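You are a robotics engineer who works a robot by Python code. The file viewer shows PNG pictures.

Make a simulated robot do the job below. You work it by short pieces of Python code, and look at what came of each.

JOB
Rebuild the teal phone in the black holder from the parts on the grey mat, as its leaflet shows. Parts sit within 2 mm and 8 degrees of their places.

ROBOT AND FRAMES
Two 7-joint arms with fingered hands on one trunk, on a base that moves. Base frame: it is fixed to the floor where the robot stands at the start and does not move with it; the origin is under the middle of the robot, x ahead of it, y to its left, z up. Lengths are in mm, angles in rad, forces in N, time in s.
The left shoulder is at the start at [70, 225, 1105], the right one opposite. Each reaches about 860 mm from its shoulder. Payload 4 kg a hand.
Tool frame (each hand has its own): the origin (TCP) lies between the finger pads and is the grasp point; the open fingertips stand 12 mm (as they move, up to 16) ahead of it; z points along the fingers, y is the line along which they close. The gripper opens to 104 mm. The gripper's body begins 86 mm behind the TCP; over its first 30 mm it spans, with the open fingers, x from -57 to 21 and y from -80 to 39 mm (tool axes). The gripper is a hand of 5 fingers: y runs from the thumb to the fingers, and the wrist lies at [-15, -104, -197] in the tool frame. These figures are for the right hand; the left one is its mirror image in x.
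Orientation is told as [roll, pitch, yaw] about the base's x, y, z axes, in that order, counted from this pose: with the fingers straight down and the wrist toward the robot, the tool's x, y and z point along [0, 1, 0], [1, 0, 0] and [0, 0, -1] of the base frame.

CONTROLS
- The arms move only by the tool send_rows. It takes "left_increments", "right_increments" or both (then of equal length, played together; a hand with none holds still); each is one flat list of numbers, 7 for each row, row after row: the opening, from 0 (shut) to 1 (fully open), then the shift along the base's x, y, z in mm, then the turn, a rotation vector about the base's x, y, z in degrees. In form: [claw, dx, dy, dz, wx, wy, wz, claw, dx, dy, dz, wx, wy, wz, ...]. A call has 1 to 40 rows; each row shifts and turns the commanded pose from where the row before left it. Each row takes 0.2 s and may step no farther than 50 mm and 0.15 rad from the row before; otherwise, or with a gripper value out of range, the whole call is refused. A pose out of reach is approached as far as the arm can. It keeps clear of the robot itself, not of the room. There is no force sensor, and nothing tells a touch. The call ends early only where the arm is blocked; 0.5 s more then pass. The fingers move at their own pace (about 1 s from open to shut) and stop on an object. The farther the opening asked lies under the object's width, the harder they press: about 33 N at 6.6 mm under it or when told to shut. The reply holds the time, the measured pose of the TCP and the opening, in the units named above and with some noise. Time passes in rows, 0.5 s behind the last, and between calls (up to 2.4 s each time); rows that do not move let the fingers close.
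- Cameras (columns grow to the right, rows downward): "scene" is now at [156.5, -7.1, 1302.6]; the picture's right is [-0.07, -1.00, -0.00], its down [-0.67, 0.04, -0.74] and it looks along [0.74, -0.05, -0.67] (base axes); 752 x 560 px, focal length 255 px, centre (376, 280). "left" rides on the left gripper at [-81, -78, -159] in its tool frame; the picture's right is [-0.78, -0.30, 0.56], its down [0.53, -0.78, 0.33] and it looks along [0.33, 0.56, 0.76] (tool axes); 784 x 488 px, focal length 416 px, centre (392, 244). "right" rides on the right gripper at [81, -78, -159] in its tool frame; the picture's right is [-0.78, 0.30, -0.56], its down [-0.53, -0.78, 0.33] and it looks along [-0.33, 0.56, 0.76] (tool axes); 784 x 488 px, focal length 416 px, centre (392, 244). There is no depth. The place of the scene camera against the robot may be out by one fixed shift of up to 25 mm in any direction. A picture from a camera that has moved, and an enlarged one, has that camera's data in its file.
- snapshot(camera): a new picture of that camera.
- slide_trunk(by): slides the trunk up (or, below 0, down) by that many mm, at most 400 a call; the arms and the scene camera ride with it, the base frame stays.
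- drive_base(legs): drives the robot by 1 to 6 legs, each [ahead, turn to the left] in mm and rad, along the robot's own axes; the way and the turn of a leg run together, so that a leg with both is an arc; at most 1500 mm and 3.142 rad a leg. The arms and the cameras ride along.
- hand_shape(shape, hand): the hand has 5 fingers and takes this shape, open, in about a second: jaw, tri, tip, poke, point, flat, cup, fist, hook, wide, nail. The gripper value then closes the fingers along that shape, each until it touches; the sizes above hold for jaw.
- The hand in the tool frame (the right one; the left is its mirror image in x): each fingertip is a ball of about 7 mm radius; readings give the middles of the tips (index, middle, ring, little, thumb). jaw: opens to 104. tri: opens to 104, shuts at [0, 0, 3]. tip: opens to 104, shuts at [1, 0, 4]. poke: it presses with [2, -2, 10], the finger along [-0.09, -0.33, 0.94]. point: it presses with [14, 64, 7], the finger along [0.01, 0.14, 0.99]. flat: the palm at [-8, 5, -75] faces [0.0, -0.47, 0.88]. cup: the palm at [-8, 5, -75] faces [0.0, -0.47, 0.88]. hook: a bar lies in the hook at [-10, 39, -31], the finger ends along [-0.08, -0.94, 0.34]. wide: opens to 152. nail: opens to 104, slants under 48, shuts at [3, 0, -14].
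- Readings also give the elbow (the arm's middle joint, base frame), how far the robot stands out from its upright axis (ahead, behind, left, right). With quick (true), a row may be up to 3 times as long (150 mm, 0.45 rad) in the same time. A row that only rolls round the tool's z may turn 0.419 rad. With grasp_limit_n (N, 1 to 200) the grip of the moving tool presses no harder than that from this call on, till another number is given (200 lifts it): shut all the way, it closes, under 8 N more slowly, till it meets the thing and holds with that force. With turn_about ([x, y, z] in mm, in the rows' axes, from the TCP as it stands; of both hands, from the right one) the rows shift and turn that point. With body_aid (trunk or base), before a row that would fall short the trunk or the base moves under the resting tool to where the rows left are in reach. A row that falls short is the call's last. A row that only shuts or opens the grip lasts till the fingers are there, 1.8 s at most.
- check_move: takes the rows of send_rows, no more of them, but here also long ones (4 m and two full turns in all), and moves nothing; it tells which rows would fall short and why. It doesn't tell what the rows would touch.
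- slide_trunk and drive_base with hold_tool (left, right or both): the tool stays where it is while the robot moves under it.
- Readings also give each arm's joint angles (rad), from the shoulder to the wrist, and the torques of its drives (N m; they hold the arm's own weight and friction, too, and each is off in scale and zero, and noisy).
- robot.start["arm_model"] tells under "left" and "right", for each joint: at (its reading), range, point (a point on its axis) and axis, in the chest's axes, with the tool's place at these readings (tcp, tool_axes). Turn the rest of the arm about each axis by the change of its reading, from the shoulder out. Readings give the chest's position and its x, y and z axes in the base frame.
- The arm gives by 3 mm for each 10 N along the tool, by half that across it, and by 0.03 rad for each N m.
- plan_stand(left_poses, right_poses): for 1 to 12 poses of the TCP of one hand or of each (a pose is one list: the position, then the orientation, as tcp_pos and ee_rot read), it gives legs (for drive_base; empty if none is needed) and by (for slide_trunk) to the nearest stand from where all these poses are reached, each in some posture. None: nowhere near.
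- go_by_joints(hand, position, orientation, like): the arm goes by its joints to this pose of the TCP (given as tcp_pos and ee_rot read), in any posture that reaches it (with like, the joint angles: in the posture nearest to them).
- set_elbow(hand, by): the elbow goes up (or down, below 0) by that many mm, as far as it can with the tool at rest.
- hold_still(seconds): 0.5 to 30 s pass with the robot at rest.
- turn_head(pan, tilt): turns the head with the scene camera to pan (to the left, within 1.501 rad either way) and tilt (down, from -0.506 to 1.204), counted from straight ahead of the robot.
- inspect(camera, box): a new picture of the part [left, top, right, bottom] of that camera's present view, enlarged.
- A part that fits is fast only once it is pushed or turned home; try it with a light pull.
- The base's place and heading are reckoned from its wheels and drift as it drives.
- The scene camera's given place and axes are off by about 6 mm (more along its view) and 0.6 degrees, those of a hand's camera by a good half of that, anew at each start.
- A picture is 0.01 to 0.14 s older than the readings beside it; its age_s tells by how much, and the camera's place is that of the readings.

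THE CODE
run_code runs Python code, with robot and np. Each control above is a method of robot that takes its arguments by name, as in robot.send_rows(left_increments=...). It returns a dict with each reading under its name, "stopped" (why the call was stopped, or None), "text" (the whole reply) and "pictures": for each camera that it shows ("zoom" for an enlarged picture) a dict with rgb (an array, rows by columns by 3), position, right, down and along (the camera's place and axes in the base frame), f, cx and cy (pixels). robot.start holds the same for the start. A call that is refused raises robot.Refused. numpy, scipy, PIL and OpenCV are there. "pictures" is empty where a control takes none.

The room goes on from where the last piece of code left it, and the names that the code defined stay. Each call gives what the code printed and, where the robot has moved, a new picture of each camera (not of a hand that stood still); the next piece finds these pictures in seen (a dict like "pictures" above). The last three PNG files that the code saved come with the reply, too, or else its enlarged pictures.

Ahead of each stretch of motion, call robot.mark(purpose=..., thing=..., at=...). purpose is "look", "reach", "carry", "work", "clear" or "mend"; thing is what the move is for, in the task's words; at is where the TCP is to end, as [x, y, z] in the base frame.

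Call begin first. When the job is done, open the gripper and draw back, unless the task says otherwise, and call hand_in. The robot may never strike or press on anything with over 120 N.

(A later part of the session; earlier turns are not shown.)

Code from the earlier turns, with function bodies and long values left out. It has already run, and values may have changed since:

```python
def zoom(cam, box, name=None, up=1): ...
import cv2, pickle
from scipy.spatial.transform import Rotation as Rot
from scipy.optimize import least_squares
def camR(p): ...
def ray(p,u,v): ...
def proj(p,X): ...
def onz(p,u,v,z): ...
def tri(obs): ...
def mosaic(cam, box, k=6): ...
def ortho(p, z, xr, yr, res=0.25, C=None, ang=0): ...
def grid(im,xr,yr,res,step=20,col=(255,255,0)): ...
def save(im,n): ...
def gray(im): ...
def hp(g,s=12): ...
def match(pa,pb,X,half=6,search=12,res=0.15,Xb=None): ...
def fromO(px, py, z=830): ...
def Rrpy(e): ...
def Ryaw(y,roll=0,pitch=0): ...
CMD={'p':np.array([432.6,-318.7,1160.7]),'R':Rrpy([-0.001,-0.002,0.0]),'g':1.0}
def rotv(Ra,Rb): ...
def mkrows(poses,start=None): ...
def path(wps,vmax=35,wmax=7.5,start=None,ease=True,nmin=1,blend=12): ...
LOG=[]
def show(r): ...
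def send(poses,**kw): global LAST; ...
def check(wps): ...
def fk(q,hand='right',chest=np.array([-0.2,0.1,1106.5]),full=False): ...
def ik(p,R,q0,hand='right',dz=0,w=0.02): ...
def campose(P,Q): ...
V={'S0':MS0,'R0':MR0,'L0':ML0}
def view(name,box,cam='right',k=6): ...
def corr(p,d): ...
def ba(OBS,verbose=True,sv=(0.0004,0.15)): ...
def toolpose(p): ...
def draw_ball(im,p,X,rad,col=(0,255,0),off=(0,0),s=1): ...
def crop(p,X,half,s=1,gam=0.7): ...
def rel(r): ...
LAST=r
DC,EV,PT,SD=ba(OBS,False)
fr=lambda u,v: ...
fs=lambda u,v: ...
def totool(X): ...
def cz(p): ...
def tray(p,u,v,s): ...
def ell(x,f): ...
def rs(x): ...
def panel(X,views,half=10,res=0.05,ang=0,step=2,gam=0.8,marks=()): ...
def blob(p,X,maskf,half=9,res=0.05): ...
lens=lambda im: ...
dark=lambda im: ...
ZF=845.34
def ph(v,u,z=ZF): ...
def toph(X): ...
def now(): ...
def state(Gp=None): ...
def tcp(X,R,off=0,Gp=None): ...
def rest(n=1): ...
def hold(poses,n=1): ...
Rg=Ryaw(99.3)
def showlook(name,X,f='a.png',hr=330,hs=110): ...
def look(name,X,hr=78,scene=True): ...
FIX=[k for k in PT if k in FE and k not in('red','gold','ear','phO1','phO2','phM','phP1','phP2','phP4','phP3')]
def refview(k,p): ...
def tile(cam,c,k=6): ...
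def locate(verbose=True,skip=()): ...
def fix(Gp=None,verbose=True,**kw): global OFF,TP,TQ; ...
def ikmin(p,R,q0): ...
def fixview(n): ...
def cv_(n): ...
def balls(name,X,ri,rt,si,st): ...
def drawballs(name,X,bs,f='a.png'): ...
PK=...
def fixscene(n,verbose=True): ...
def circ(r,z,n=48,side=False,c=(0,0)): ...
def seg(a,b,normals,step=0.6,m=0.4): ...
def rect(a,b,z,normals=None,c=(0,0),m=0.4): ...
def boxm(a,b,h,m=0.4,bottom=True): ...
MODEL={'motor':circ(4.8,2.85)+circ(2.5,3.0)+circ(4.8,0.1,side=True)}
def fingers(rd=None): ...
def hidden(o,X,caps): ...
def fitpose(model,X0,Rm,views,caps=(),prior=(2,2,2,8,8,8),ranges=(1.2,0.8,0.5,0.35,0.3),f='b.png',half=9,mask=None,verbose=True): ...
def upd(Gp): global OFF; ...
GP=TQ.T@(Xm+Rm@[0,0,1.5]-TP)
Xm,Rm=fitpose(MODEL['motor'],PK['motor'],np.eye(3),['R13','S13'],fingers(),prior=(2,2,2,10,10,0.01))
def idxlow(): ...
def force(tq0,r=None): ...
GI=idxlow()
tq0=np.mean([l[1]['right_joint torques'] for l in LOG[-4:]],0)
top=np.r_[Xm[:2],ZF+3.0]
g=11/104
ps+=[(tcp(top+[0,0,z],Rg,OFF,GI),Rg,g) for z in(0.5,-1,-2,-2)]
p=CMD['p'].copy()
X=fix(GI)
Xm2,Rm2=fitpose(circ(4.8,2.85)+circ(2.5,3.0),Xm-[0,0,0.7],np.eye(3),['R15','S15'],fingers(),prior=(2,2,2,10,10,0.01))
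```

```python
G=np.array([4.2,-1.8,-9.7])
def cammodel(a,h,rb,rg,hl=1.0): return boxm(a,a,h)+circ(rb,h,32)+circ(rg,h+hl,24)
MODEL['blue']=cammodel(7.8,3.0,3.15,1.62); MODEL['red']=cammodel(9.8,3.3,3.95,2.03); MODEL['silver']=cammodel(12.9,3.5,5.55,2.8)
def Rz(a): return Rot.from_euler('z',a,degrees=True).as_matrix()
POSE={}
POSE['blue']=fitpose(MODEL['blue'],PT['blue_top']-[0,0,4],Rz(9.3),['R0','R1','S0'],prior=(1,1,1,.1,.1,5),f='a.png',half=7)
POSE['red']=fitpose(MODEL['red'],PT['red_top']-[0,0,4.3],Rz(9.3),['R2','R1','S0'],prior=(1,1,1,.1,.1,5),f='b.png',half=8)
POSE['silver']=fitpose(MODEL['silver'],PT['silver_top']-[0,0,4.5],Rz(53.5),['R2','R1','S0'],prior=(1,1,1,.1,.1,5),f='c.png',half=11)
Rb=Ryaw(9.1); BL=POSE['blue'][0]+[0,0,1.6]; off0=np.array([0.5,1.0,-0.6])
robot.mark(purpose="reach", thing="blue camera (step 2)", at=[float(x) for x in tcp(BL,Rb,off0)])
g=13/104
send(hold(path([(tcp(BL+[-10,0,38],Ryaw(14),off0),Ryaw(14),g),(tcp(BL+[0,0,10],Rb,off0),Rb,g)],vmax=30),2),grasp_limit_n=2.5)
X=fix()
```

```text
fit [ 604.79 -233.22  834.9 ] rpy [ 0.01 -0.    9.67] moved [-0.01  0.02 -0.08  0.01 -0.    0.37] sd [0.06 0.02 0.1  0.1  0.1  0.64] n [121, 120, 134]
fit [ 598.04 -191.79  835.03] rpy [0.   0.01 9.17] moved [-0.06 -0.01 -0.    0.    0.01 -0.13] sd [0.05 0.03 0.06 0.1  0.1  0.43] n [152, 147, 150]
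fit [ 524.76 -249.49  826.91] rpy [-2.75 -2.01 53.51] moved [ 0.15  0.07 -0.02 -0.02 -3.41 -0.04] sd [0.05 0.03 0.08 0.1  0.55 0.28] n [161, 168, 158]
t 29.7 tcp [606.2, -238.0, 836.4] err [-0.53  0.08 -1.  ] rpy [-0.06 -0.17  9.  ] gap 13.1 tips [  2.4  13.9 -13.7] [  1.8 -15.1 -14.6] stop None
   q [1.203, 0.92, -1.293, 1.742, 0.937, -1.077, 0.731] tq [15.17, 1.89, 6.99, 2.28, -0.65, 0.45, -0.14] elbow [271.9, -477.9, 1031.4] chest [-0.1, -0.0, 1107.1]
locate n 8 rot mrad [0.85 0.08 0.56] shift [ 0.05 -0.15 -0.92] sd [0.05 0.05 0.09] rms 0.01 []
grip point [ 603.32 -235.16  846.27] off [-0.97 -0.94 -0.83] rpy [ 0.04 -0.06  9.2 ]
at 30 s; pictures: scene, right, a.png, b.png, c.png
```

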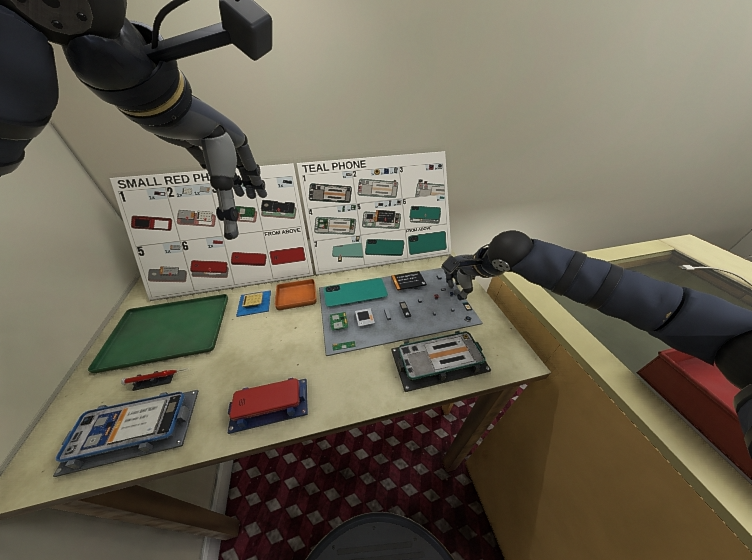

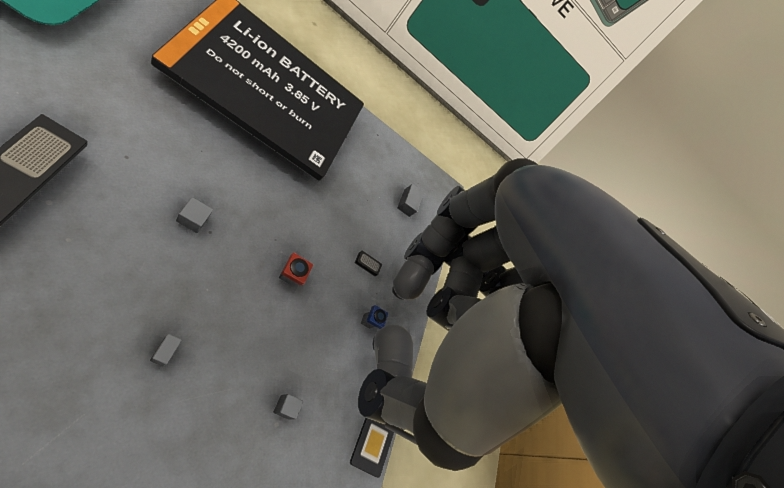

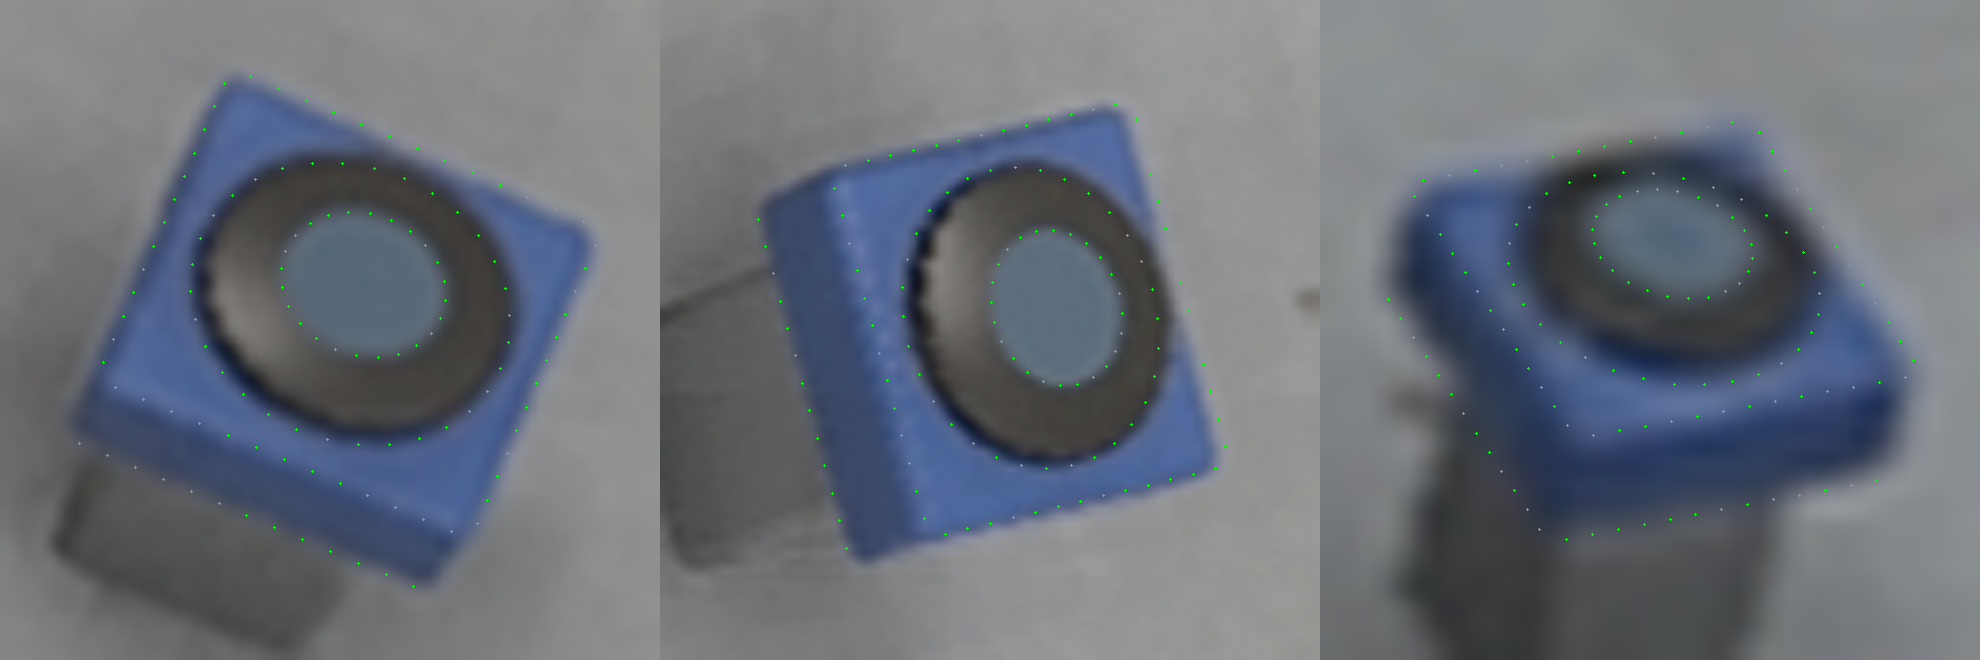

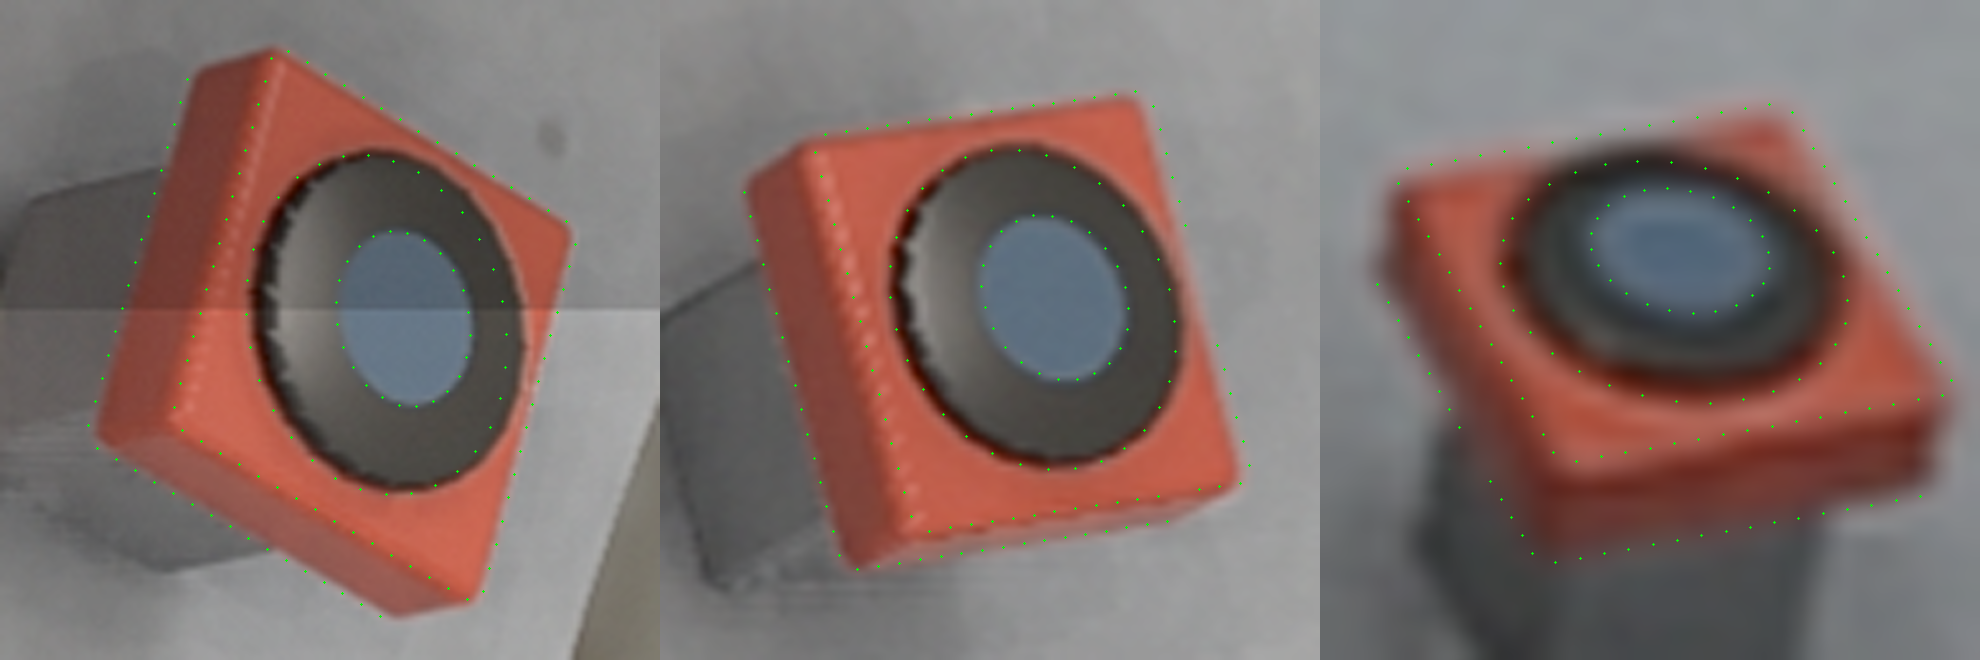

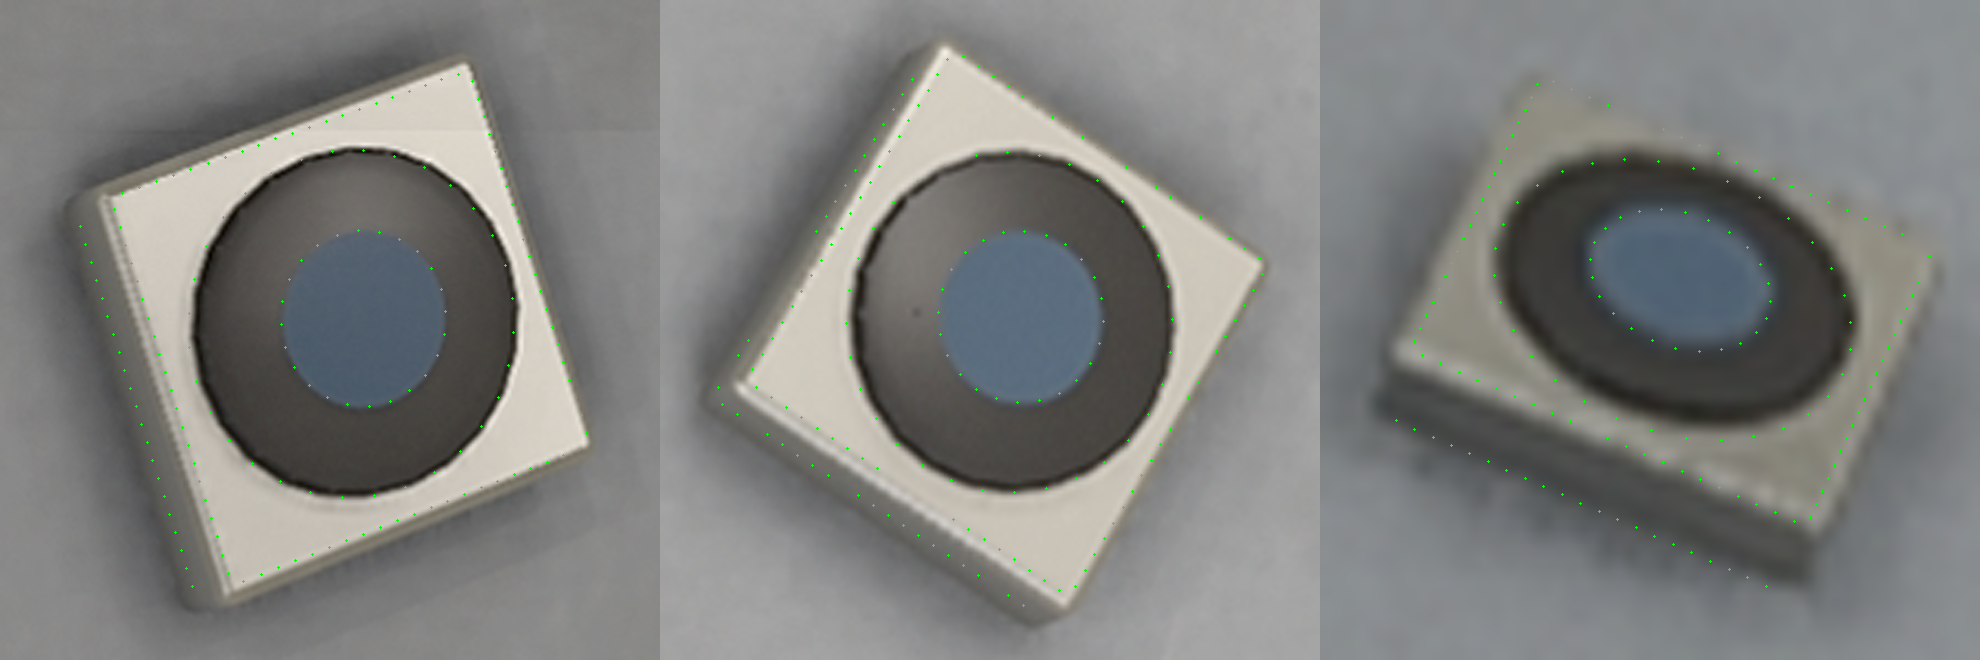

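```python
def cammodel(a,h,rb,rg,hl=1.0): return boxm(a,a,h,m=0.6)+circ(rb,h+0.33,32)+circ(rg,h+hl,24)
MODEL['blue']=cammodel(7.65,3.0,3.1,1.62); MODEL['red']=cammodel(9.65,3.3,3.85,2.03); MODEL['silver']=cammodel(13.6,3.5,5.5,2.8)
BL=np.array([604.8,-233.23,836.55])
send(hold(path([(tcp(BL+[0,0,5],Rb,OFF),Rb,g),(tcp(BL,Rb,OFF),Rb,g)],vmax=5,blend=2),1))
X=fix(); print(X-BL)
look('16',X); fixview('R16'); fixscene('S16'); showlook('16',X)
```

```text
t 30.6 tcp [607.2, -235.7, 826.9] err [-1.01  0.45 -0.78] rpy [ 0.06 -0.06  9.11] gap 13.1 tips [  2.4  13.9 -13.7] [  1.8 -15.1 -14.6] stop None
   q [1.187, 0.909, -1.299, 1.726, 0.922, -1.059, 0.733] tq [15.3, 1.73, 6.97, 2.3, -0.65, 0.45, -0.14] elbow [272.9, -473.6, 1029.2] chest [-0.1, -0.0, 1107.1]
locate n 8 rot mrad [ 0.61  2.56 -0.49] shift [-0.27 -0.92 -1.13] sd [0.07 0.05 0.1 ] rms 0.32 [('spG', [0.99, -0.82])]
grip point [ 605.19 -233.65  836.37] off [-0.57 -1.36 -1.01] rpy [ 0.08 -0.03  9.25]
[ 0.39 -0.42 -0.18]
scene fix n 10 px before [0.03 0.05] rms after 0.09518527063964986
at 31 s; pictures: scene, right, a.png
```

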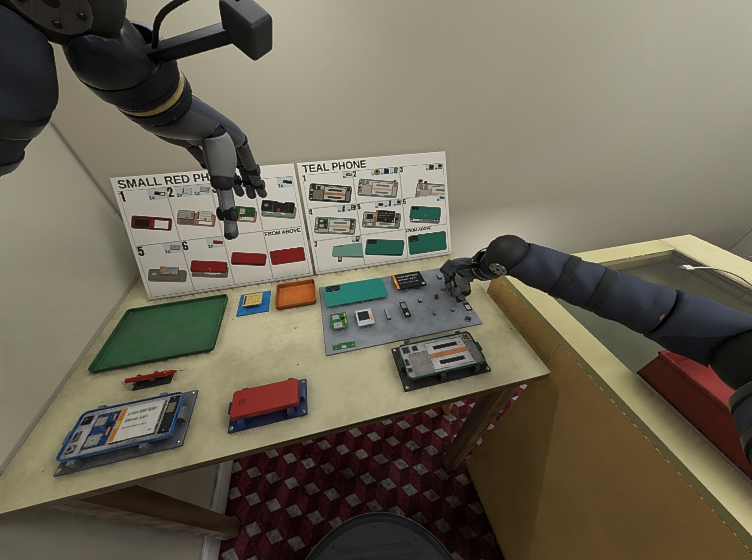

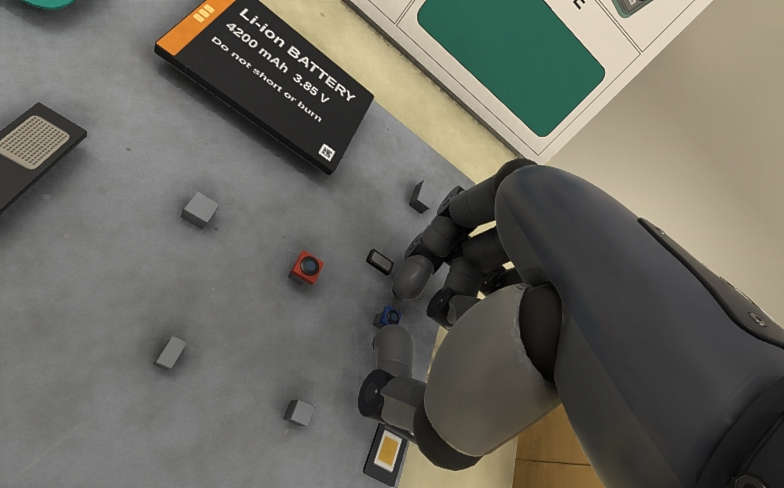

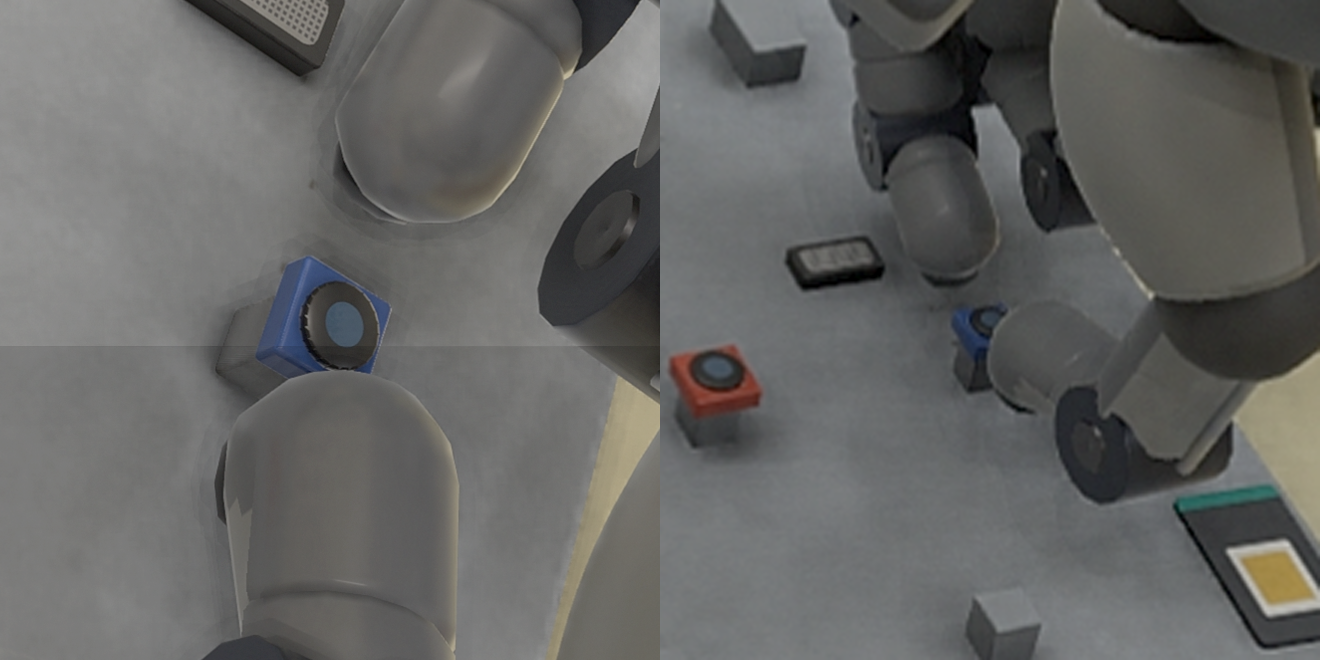

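```python
FIX.remove('spG')
p=CMD['p']+[-0.3,0.4,0.15]
send([(p,Rb,0.0)]*3,grasp_limit_n=2.5)
X=fix(); print(X-BL)
look('17',X); fixview('R17'); fixscene('S17'); showlook('17',X)
Xm,Rm=fitpose(MODEL['blue'],POSE['blue'][0]+[0,0,0.05],Rz(9.5),['R17','S17'],fingers(),prior=(2,2,0.3,8,8,8),half=8); print(Xm-POSE['blue'][0])
```

```text
t 32.2 tcp [607.3, -235.8, 827.3] err [-0.61 -0.05 -0.53] rpy [-0.06 -0.17  9.11] gap 3.0 tips [  4.1   7.6 -12.7] [  2.8 -10.2 -15.2] stop None
   q [1.187, 0.911, -1.299, 1.726, 0.922, -1.061, 0.733] tq [15.53, 2.27, 6.92, 2.54, -0.48, 0.36, -0.16] elbow [272.9, -473.6, 1029.2] chest [-0.1, -0.0, 1107.1]
locate n 7 rot mrad [ 0.29  1.98 -0.58] shift [-0.37 -0.98 -1.23] sd [0.06 0.05 0.1 ] rms 0.01 []
grip point [ 605.24 -233.75  836.71] off [-0.23 -1.86 -0.82] rpy [ 0.04 -0.08  9.23]
[ 0.44 -0.52  0.16]
scene fix n 8 px before [-0.02  0.04] rms after 0.08292864996725106
fit [ 604.36 -234.38  834.82] rpy [-22.42  -2.9   10.86] moved [ -0.43  -1.16  -0.13 -21.56  -6.78   0.78] sd [0.5  0.44 0.38 7.46 9.37 3.78] n [21, 20]
[-0.43 -1.16 -0.08]
at 32 s; pictures: scene, right, a.png, b.png
```

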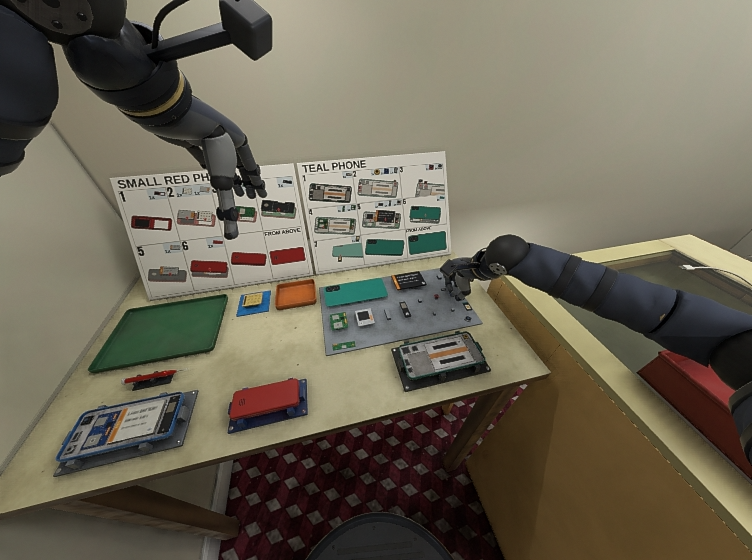

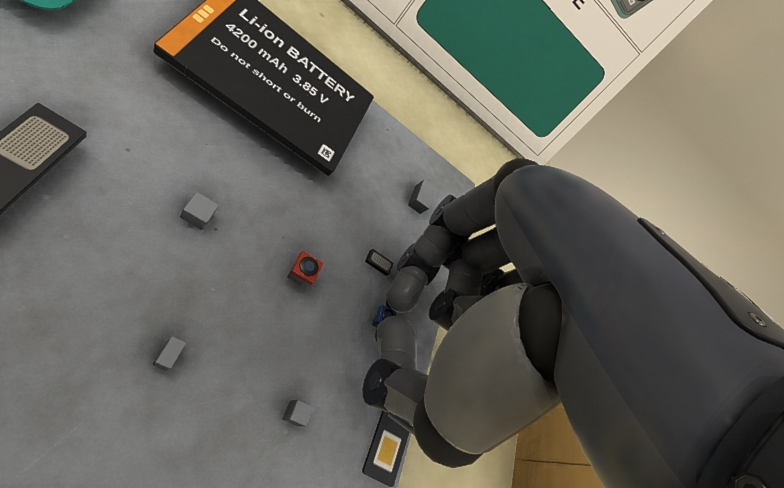

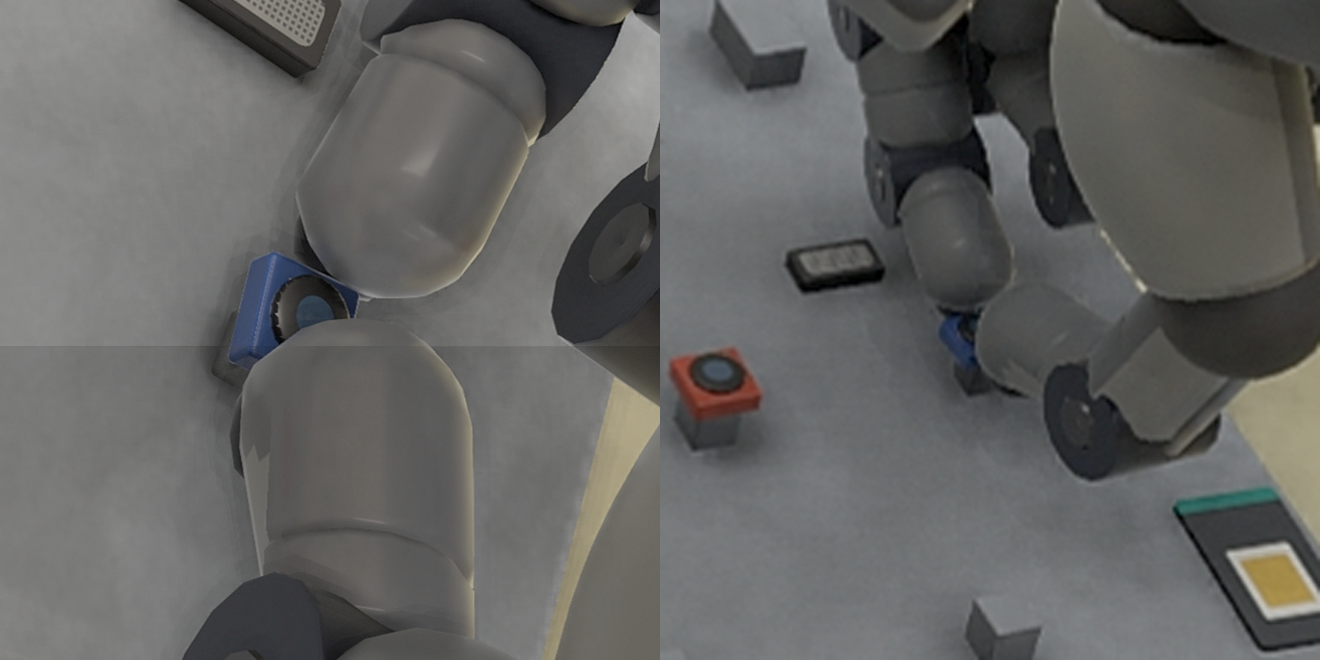

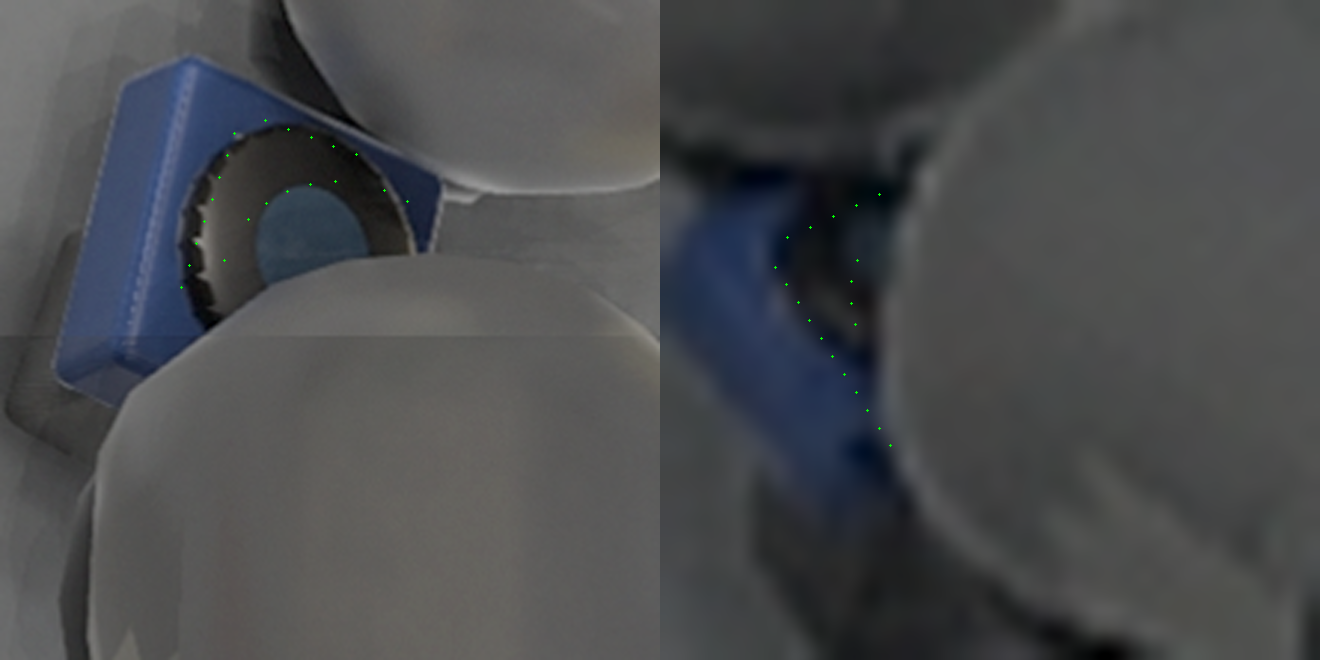

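```python
def croppix(n,Xc,half,u,v):
    p=cv_(n); mpp=((Xc[1]-p['position'])@p['along'])/p['f']; h=int(half/mpp); sc=330/h; _,off=crop(p,Xc[0],h,1); return off+np.array([u+.5,v+.5])/sc
def pnp(pairs,X0,R0_,prior=(3,3,3,20,20,20)):
    def pose(x): return X0+x[:3],Rot.from_rotvec(np.radians(x[3:])).as_matrix()@R0_
    def res(x):
        X,R=pose(x); return np.concatenate([x/np.array(prior)]+[(proj(cv_(n),X+R@np.array(m,float))[0]-uv)/1.2 for n,m,uv in pairs])
    s=least_squares(res,np.zeros(6)); X,R=pose(s.x); print('pnp',X,Rot.from_matrix(R).as_euler('xyz',degrees=True),'res',s.fun[6:].round(1)); return X,R
Xc=(Xm+Rm@[0,0,1.5],Xm); a=3.78
prs=[('R17',m,croppix('R17',Xc,8,*uv)) for m,uv in(((a,a,3),(192,58)),((a,a,0),(122,88)),((-a,a,3),(122,365)),((-a,a,0),(55,377)),((a,-a,3),(444,178)),((0,0,4),(312,248)))]
X1,R1_=pnp(prs,POSE['blue'][0],Rz(9.5),prior=(3,3,0.7,20,20,20))
Xm,Rm=fitpose(MODEL['blue'],X1,R1_,['R17','S17'],fingers(),prior=(1,1,1,8,8,8),half=8,ranges=(0.4,0.3,0.3)); print(Xm-POSE['blue'][0], TQ.T@(Xm-TP))
```

```text
pnp [ 603.9  -231.35  834.79] [ 0.37 -0.3  16.48] res [-0.5  0.3  0.1 -0.6  0.4 -2.1 -0.   1.1  0.3 -0.9 -0.3  2.3]
fit [ 603.82 -231.03  835.53] rpy [-1.42 -4.89 19.27] moved [-0.08  0.32  0.74 -0.29 -4.92  2.71] sd [0.29 0.19 0.4  1.55 2.33 1.7 ] n [59, 50]
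[-0.97  2.18  0.63] [ 7.11 -2.77 -8.52]
at 32 s; pictures: b.png
```

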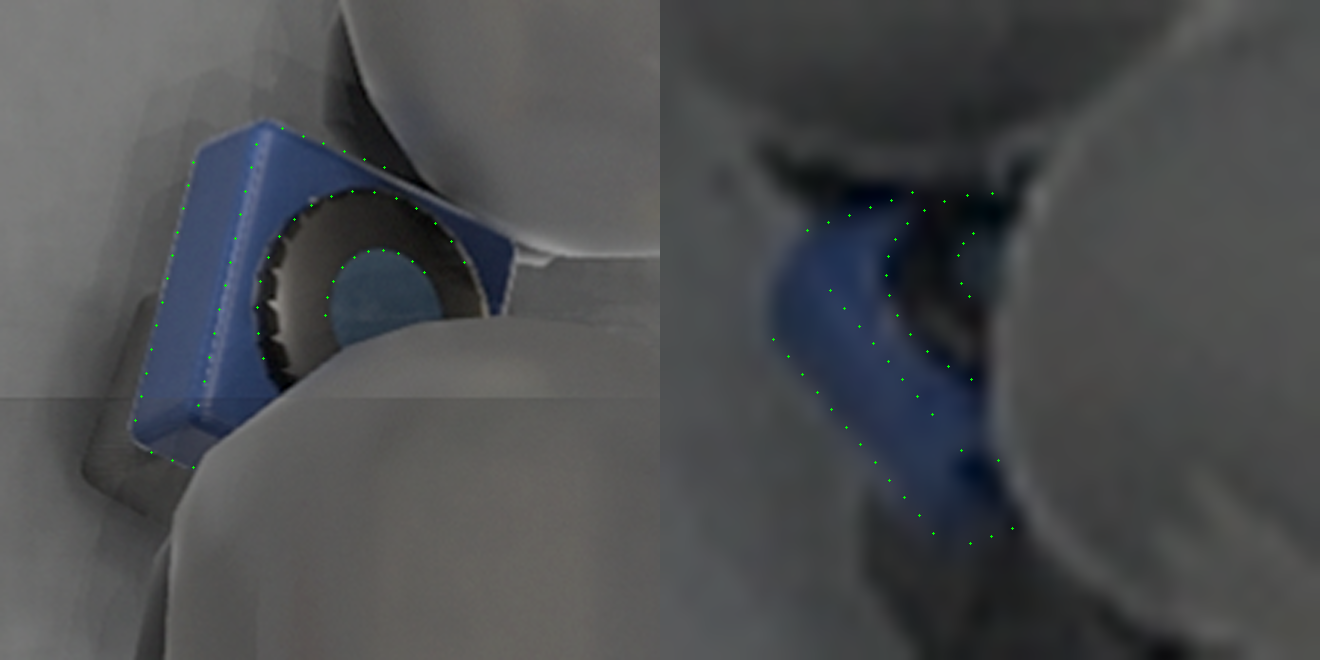

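```python
def rbox(a,b,h,r=0.3,m=0.6):
    k=r*0.29; return rect(a/2-k,b/2-k,h-k,m=m)+rect(a/2-k,b/2-k,k,'side',m=m)
def silmask(p,Pm,W): return np.ones(len(Pm),bool)
Xa,Ra=fitpose(MODEL['blue'],np.array([604.8,-233.23,834.97]),Rz(9.4),['R16','S16'],fingers(),prior=(1,1,1,8,8,8),half=8,ranges=(0.4,0.3,0.3),f='a.png')
Xb,Rb_=fitpose(MODEL['blue'],X1,R1_,['R17','S17'],fingers(),prior=(1,1,0.15,2,2,8),half=8,ranges=(0.4,0.3,0.3),f='b.png')
save(np.vstack([panel(np.r_[X1[:2],z],['R17','S17'],7,0.03,17,step=1,marks=[(3.82,3.82)]) for z in(837.95,834.95)]),'c.png')
```

```text
fit [ 604.72 -233.17  835.17] rpy [-1.26 -1.2  10.3 ] moved [-0.08  0.06  0.2  -1.03 -1.4   0.88] sd [0.49 0.23 0.51 1.5  5.31 2.87] n [31, 27]
fit [ 604.18 -231.28  834.89] rpy [-1.04 -4.59 18.86] moved [ 0.28  0.07  0.1  -0.04 -4.51  2.32] sd [0.2  0.12 0.23 1.24 2.32 1.66] n [59, 50]
at 32 s; pictures: a.png, b.png, c.png
```

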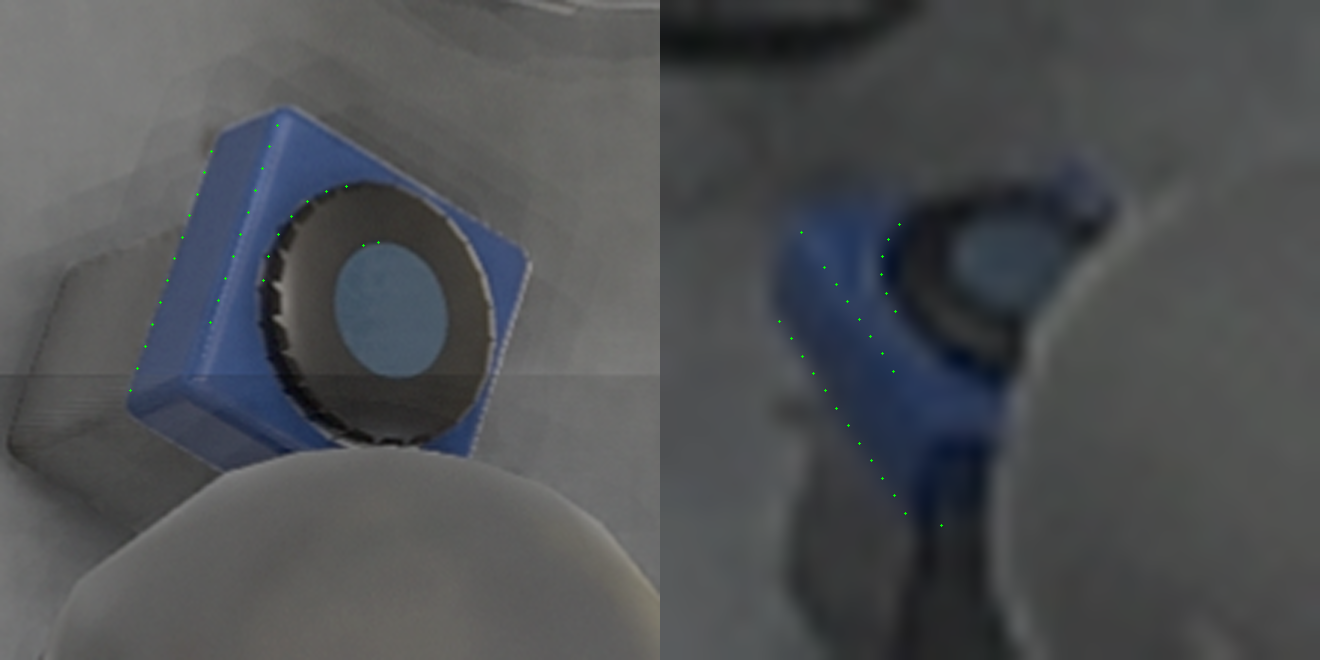

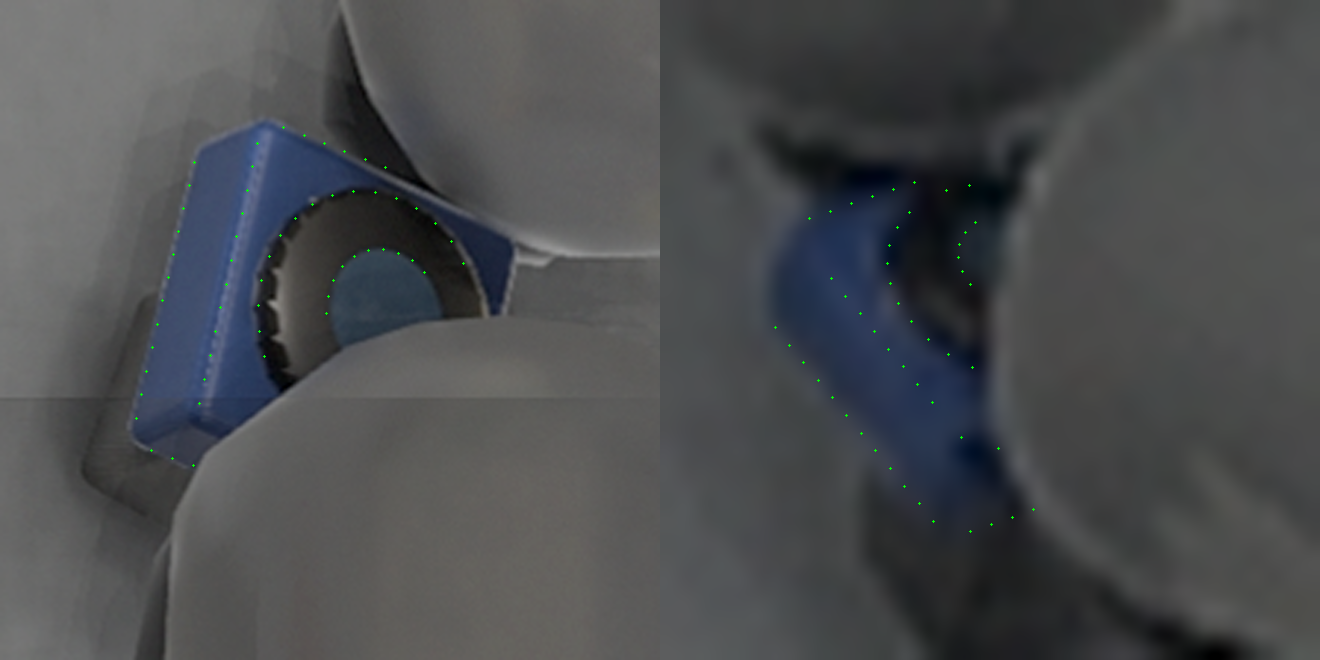

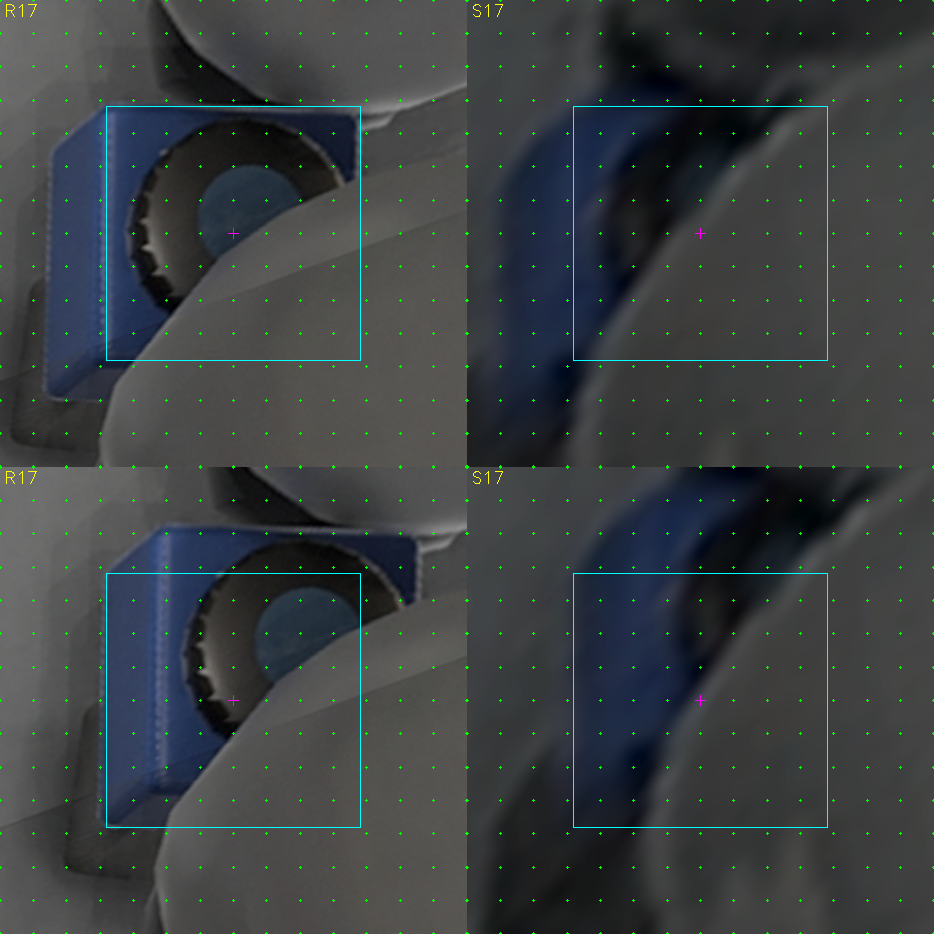

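```python
PHA=9.22
Xm=np.array([603.9,-231.32,834.95]); Rm=Rz(15.3)
GP=TQ.T@(Xm-TP); RP=TQ.T@Rm; X=upd(GP); print(GP)
def handfor(Rpart):
    """commanded hand orientation that gives the held part this orientation"""
    return (Rpart@RP.T)@TQ.T@CMD['R']
def carry(X,tgt,Rt,Gp,top,lift=14,vmax=32,off=None,g=0,n=2):
    R=CMD['R']; off=OFF if off is None else off
    ps=path([(tcp(X+[0,0,lift],R,OFF,Gp),R,g)],vmax=8,ease=False); st=dict(p=ps[-1][0],R=R,g=g)
    d=np.r_[(tgt-X)[:2],0]; d/=np.linalg.norm(d); w=rotv(R,Rt)
    Ra=Rot.from_rotvec(w*0.05).as_matrix()@R; Rb2=Rot.from_rotvec(w*0.95).as_matrix()@R
    ps+=path([(tcp(np.r_[X[:2],top]+8*d,Ra,OFF,Gp),Ra,g),(tcp(np.r_[tgt[:2],top]-6*d,Rb2,off,Gp),Rb2,g),(tcp(tgt,Rt,off,Gp),Rt,g)],vmax=vmax,start=st)
    return send(hold(ps,n))
Rt=handfor(Rz(PHA))
save(np.vstack([panel(PK[k]+[0,0,1.15],['S0','R1','R2'],10,0.05,PHA,marks=[m]) for k,m in(('blue',(4.7,4.7)),('ear',(7.2,4.2)))]),'c.png')
robot.mark(purpose="carry", thing="blue camera to its pocket", at=[float(x) for x in tcp(PK['blue']+[0,0,2.5],Rt,OFF,GP)])
carry(X,PK['blue']+[0,0,11],Rt,GP,875,off=np.array([-0.3,-1.4,-0.9]))
X=fix(GP); print(X-PK['blue'])
look('18',X); fixview('R18'); fixscene('S18'); showlook('18',X)
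Xm,Rm=fitpose(MODEL['blue'],X,TQ@RP,['R18'],fingers(),prior=(1,1,0.15,2,2,8),half=8,ranges=(0.5,0.3,0.3),f='b.png')
```

```text
[ 6.81 -2.73 -7.94]
t 35.7 tcp [399.7, -93.7, 848.2] err [-0.15 -0.51 -1.1 ] rpy [0.   0.06 3.15] gap 0.1 tips [  3.9   5.3 -14. ] [  2.2  -9.1 -15.9] stop None
   q [1.171, 0.698, -1.419, 2.44, 0.635, -1.738, 1.529] tq [12.83, 1.1, 5.17, 2.91, -0.8, -0.08, -0.13] elbow [316.8, -422.6, 1004.3] chest [-0.5, 0.5, 1103.7]
locate n 10 rot mrad [ 1.04 -0.05  0.68] shift [-0.25 -0.33  0.52] sd [0.09 0.1  0.15] rms 0.04 []
grip point [396.33 -88.52 856.58] off [-0.43 -1.99 -0.66] rpy [-0.02  0.06  3.24]
[-0.13 -0.59 11.24]
scene fix n 1 px before [0.31 0.31] rms after 0.004749669342602375
fit [396.3  -88.77 856.58] rpy [-0.5  -0.09 13.43] moved [-0.02 -0.25  0.   -0.4  -0.32  4.12] sd [0.17 0.17 0.15 1.85 1.95 2.03] n [38]
at 36 s; pictures: scene, right, c.png, a.png, b.png
```

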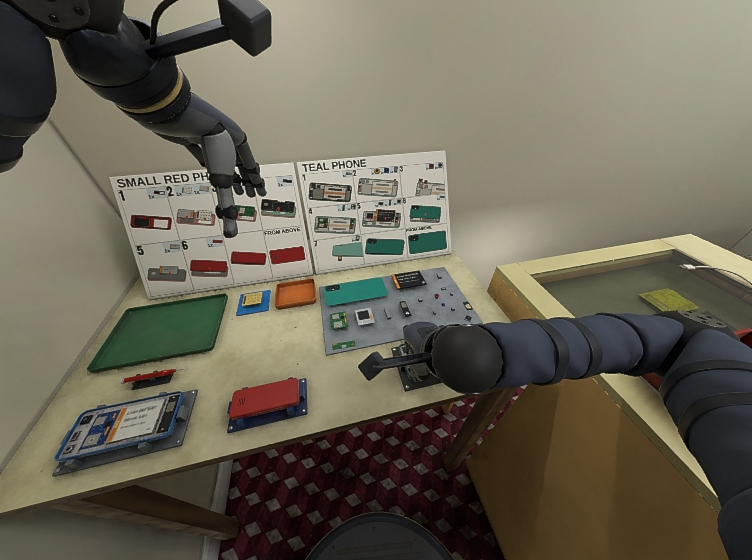

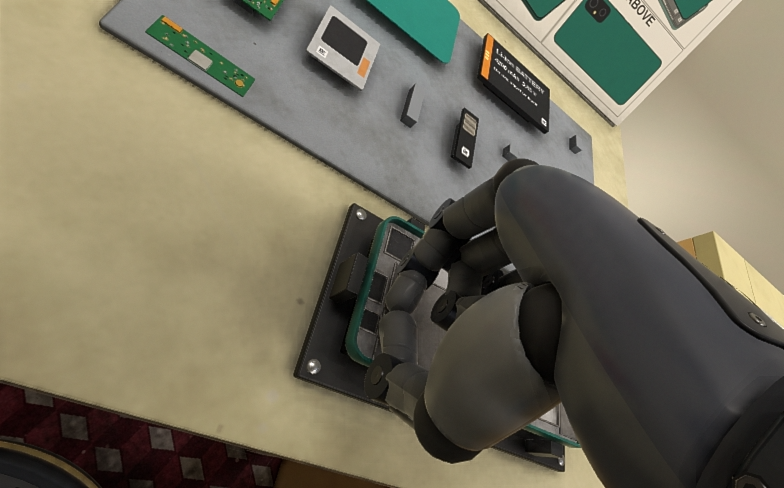

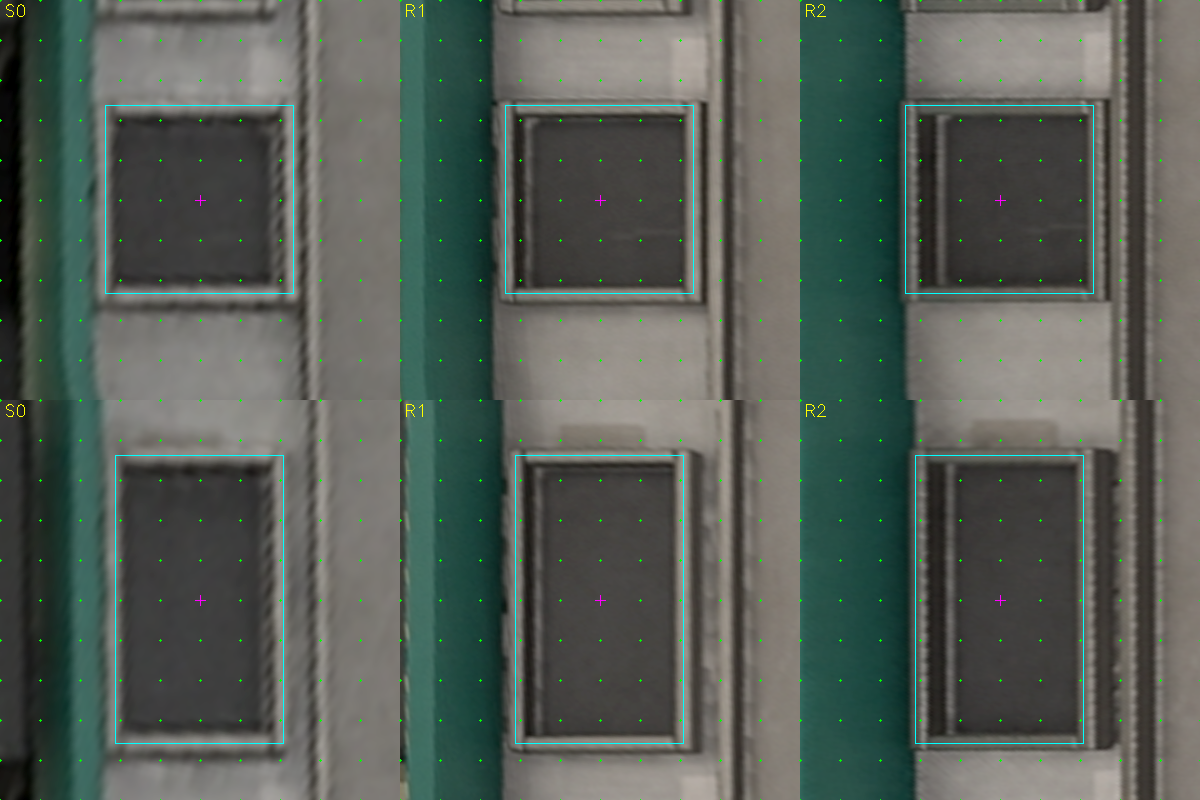

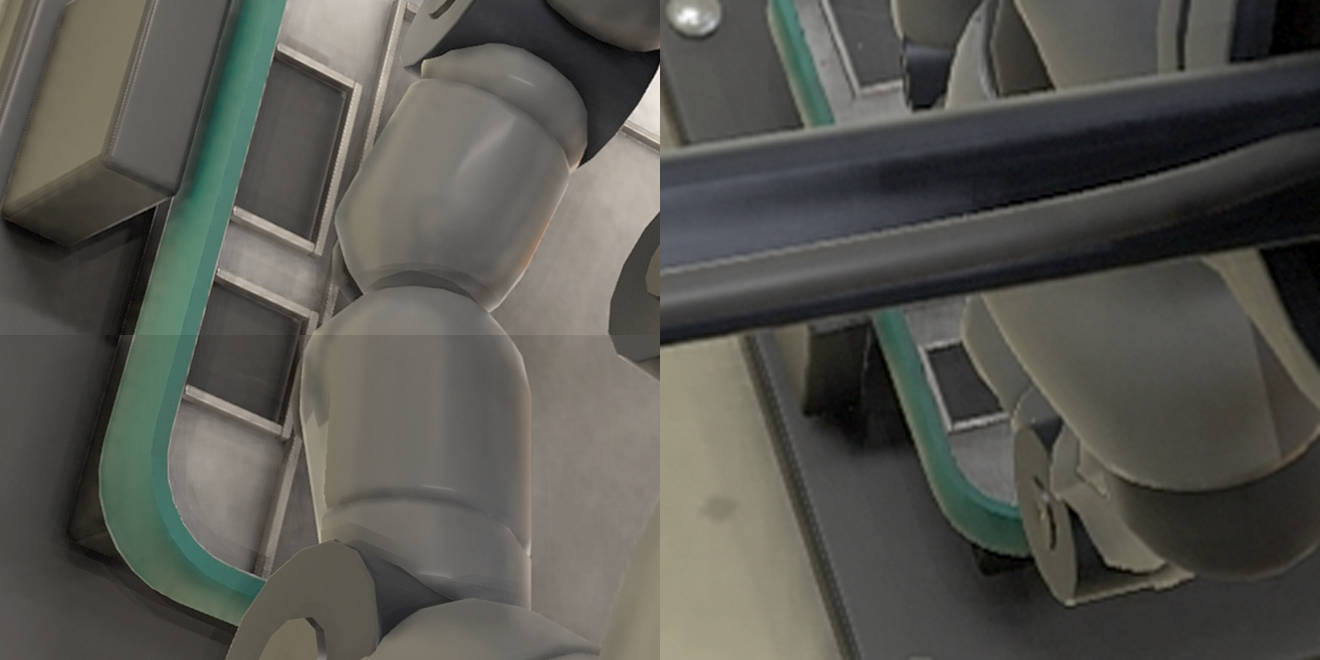

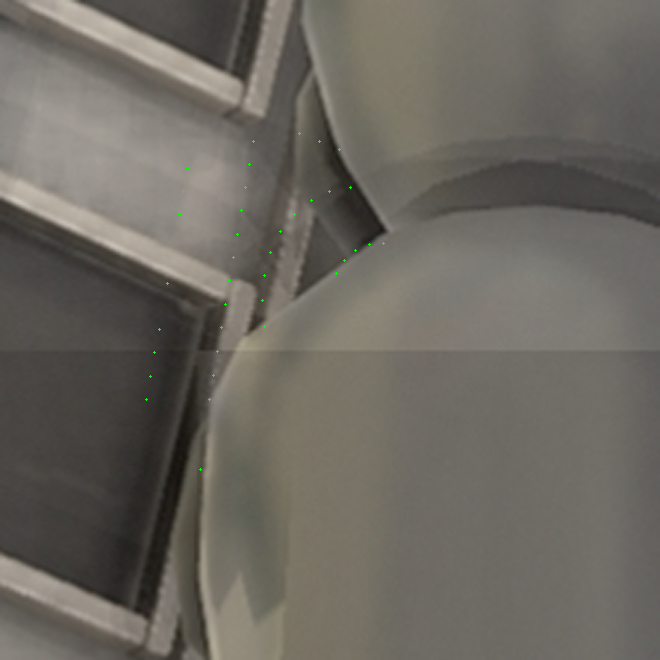

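```python
view('S19',[395,255,517,345],'scene'); fixscene('S19')
save(cv2.resize(V['S19']['rgb'][60:450,150:560],None,fx=2.6,fy=2.6,interpolation=cv2.INTER_CUBIC),'a.png')
xr=(500,700);yr=(-290,-140)
save(grid(ortho(cv_('S19'),829,xr,yr,0.2),xr,yr,0.2,20),'b.png')
p=zoom('right',[500,110,630,190],'c.png')
```

```text
scene fix n 6 px before [0.21 0.04] rms after 0.0898125146968097
at 36 s; pictures: a.png, b.png, c.png
```

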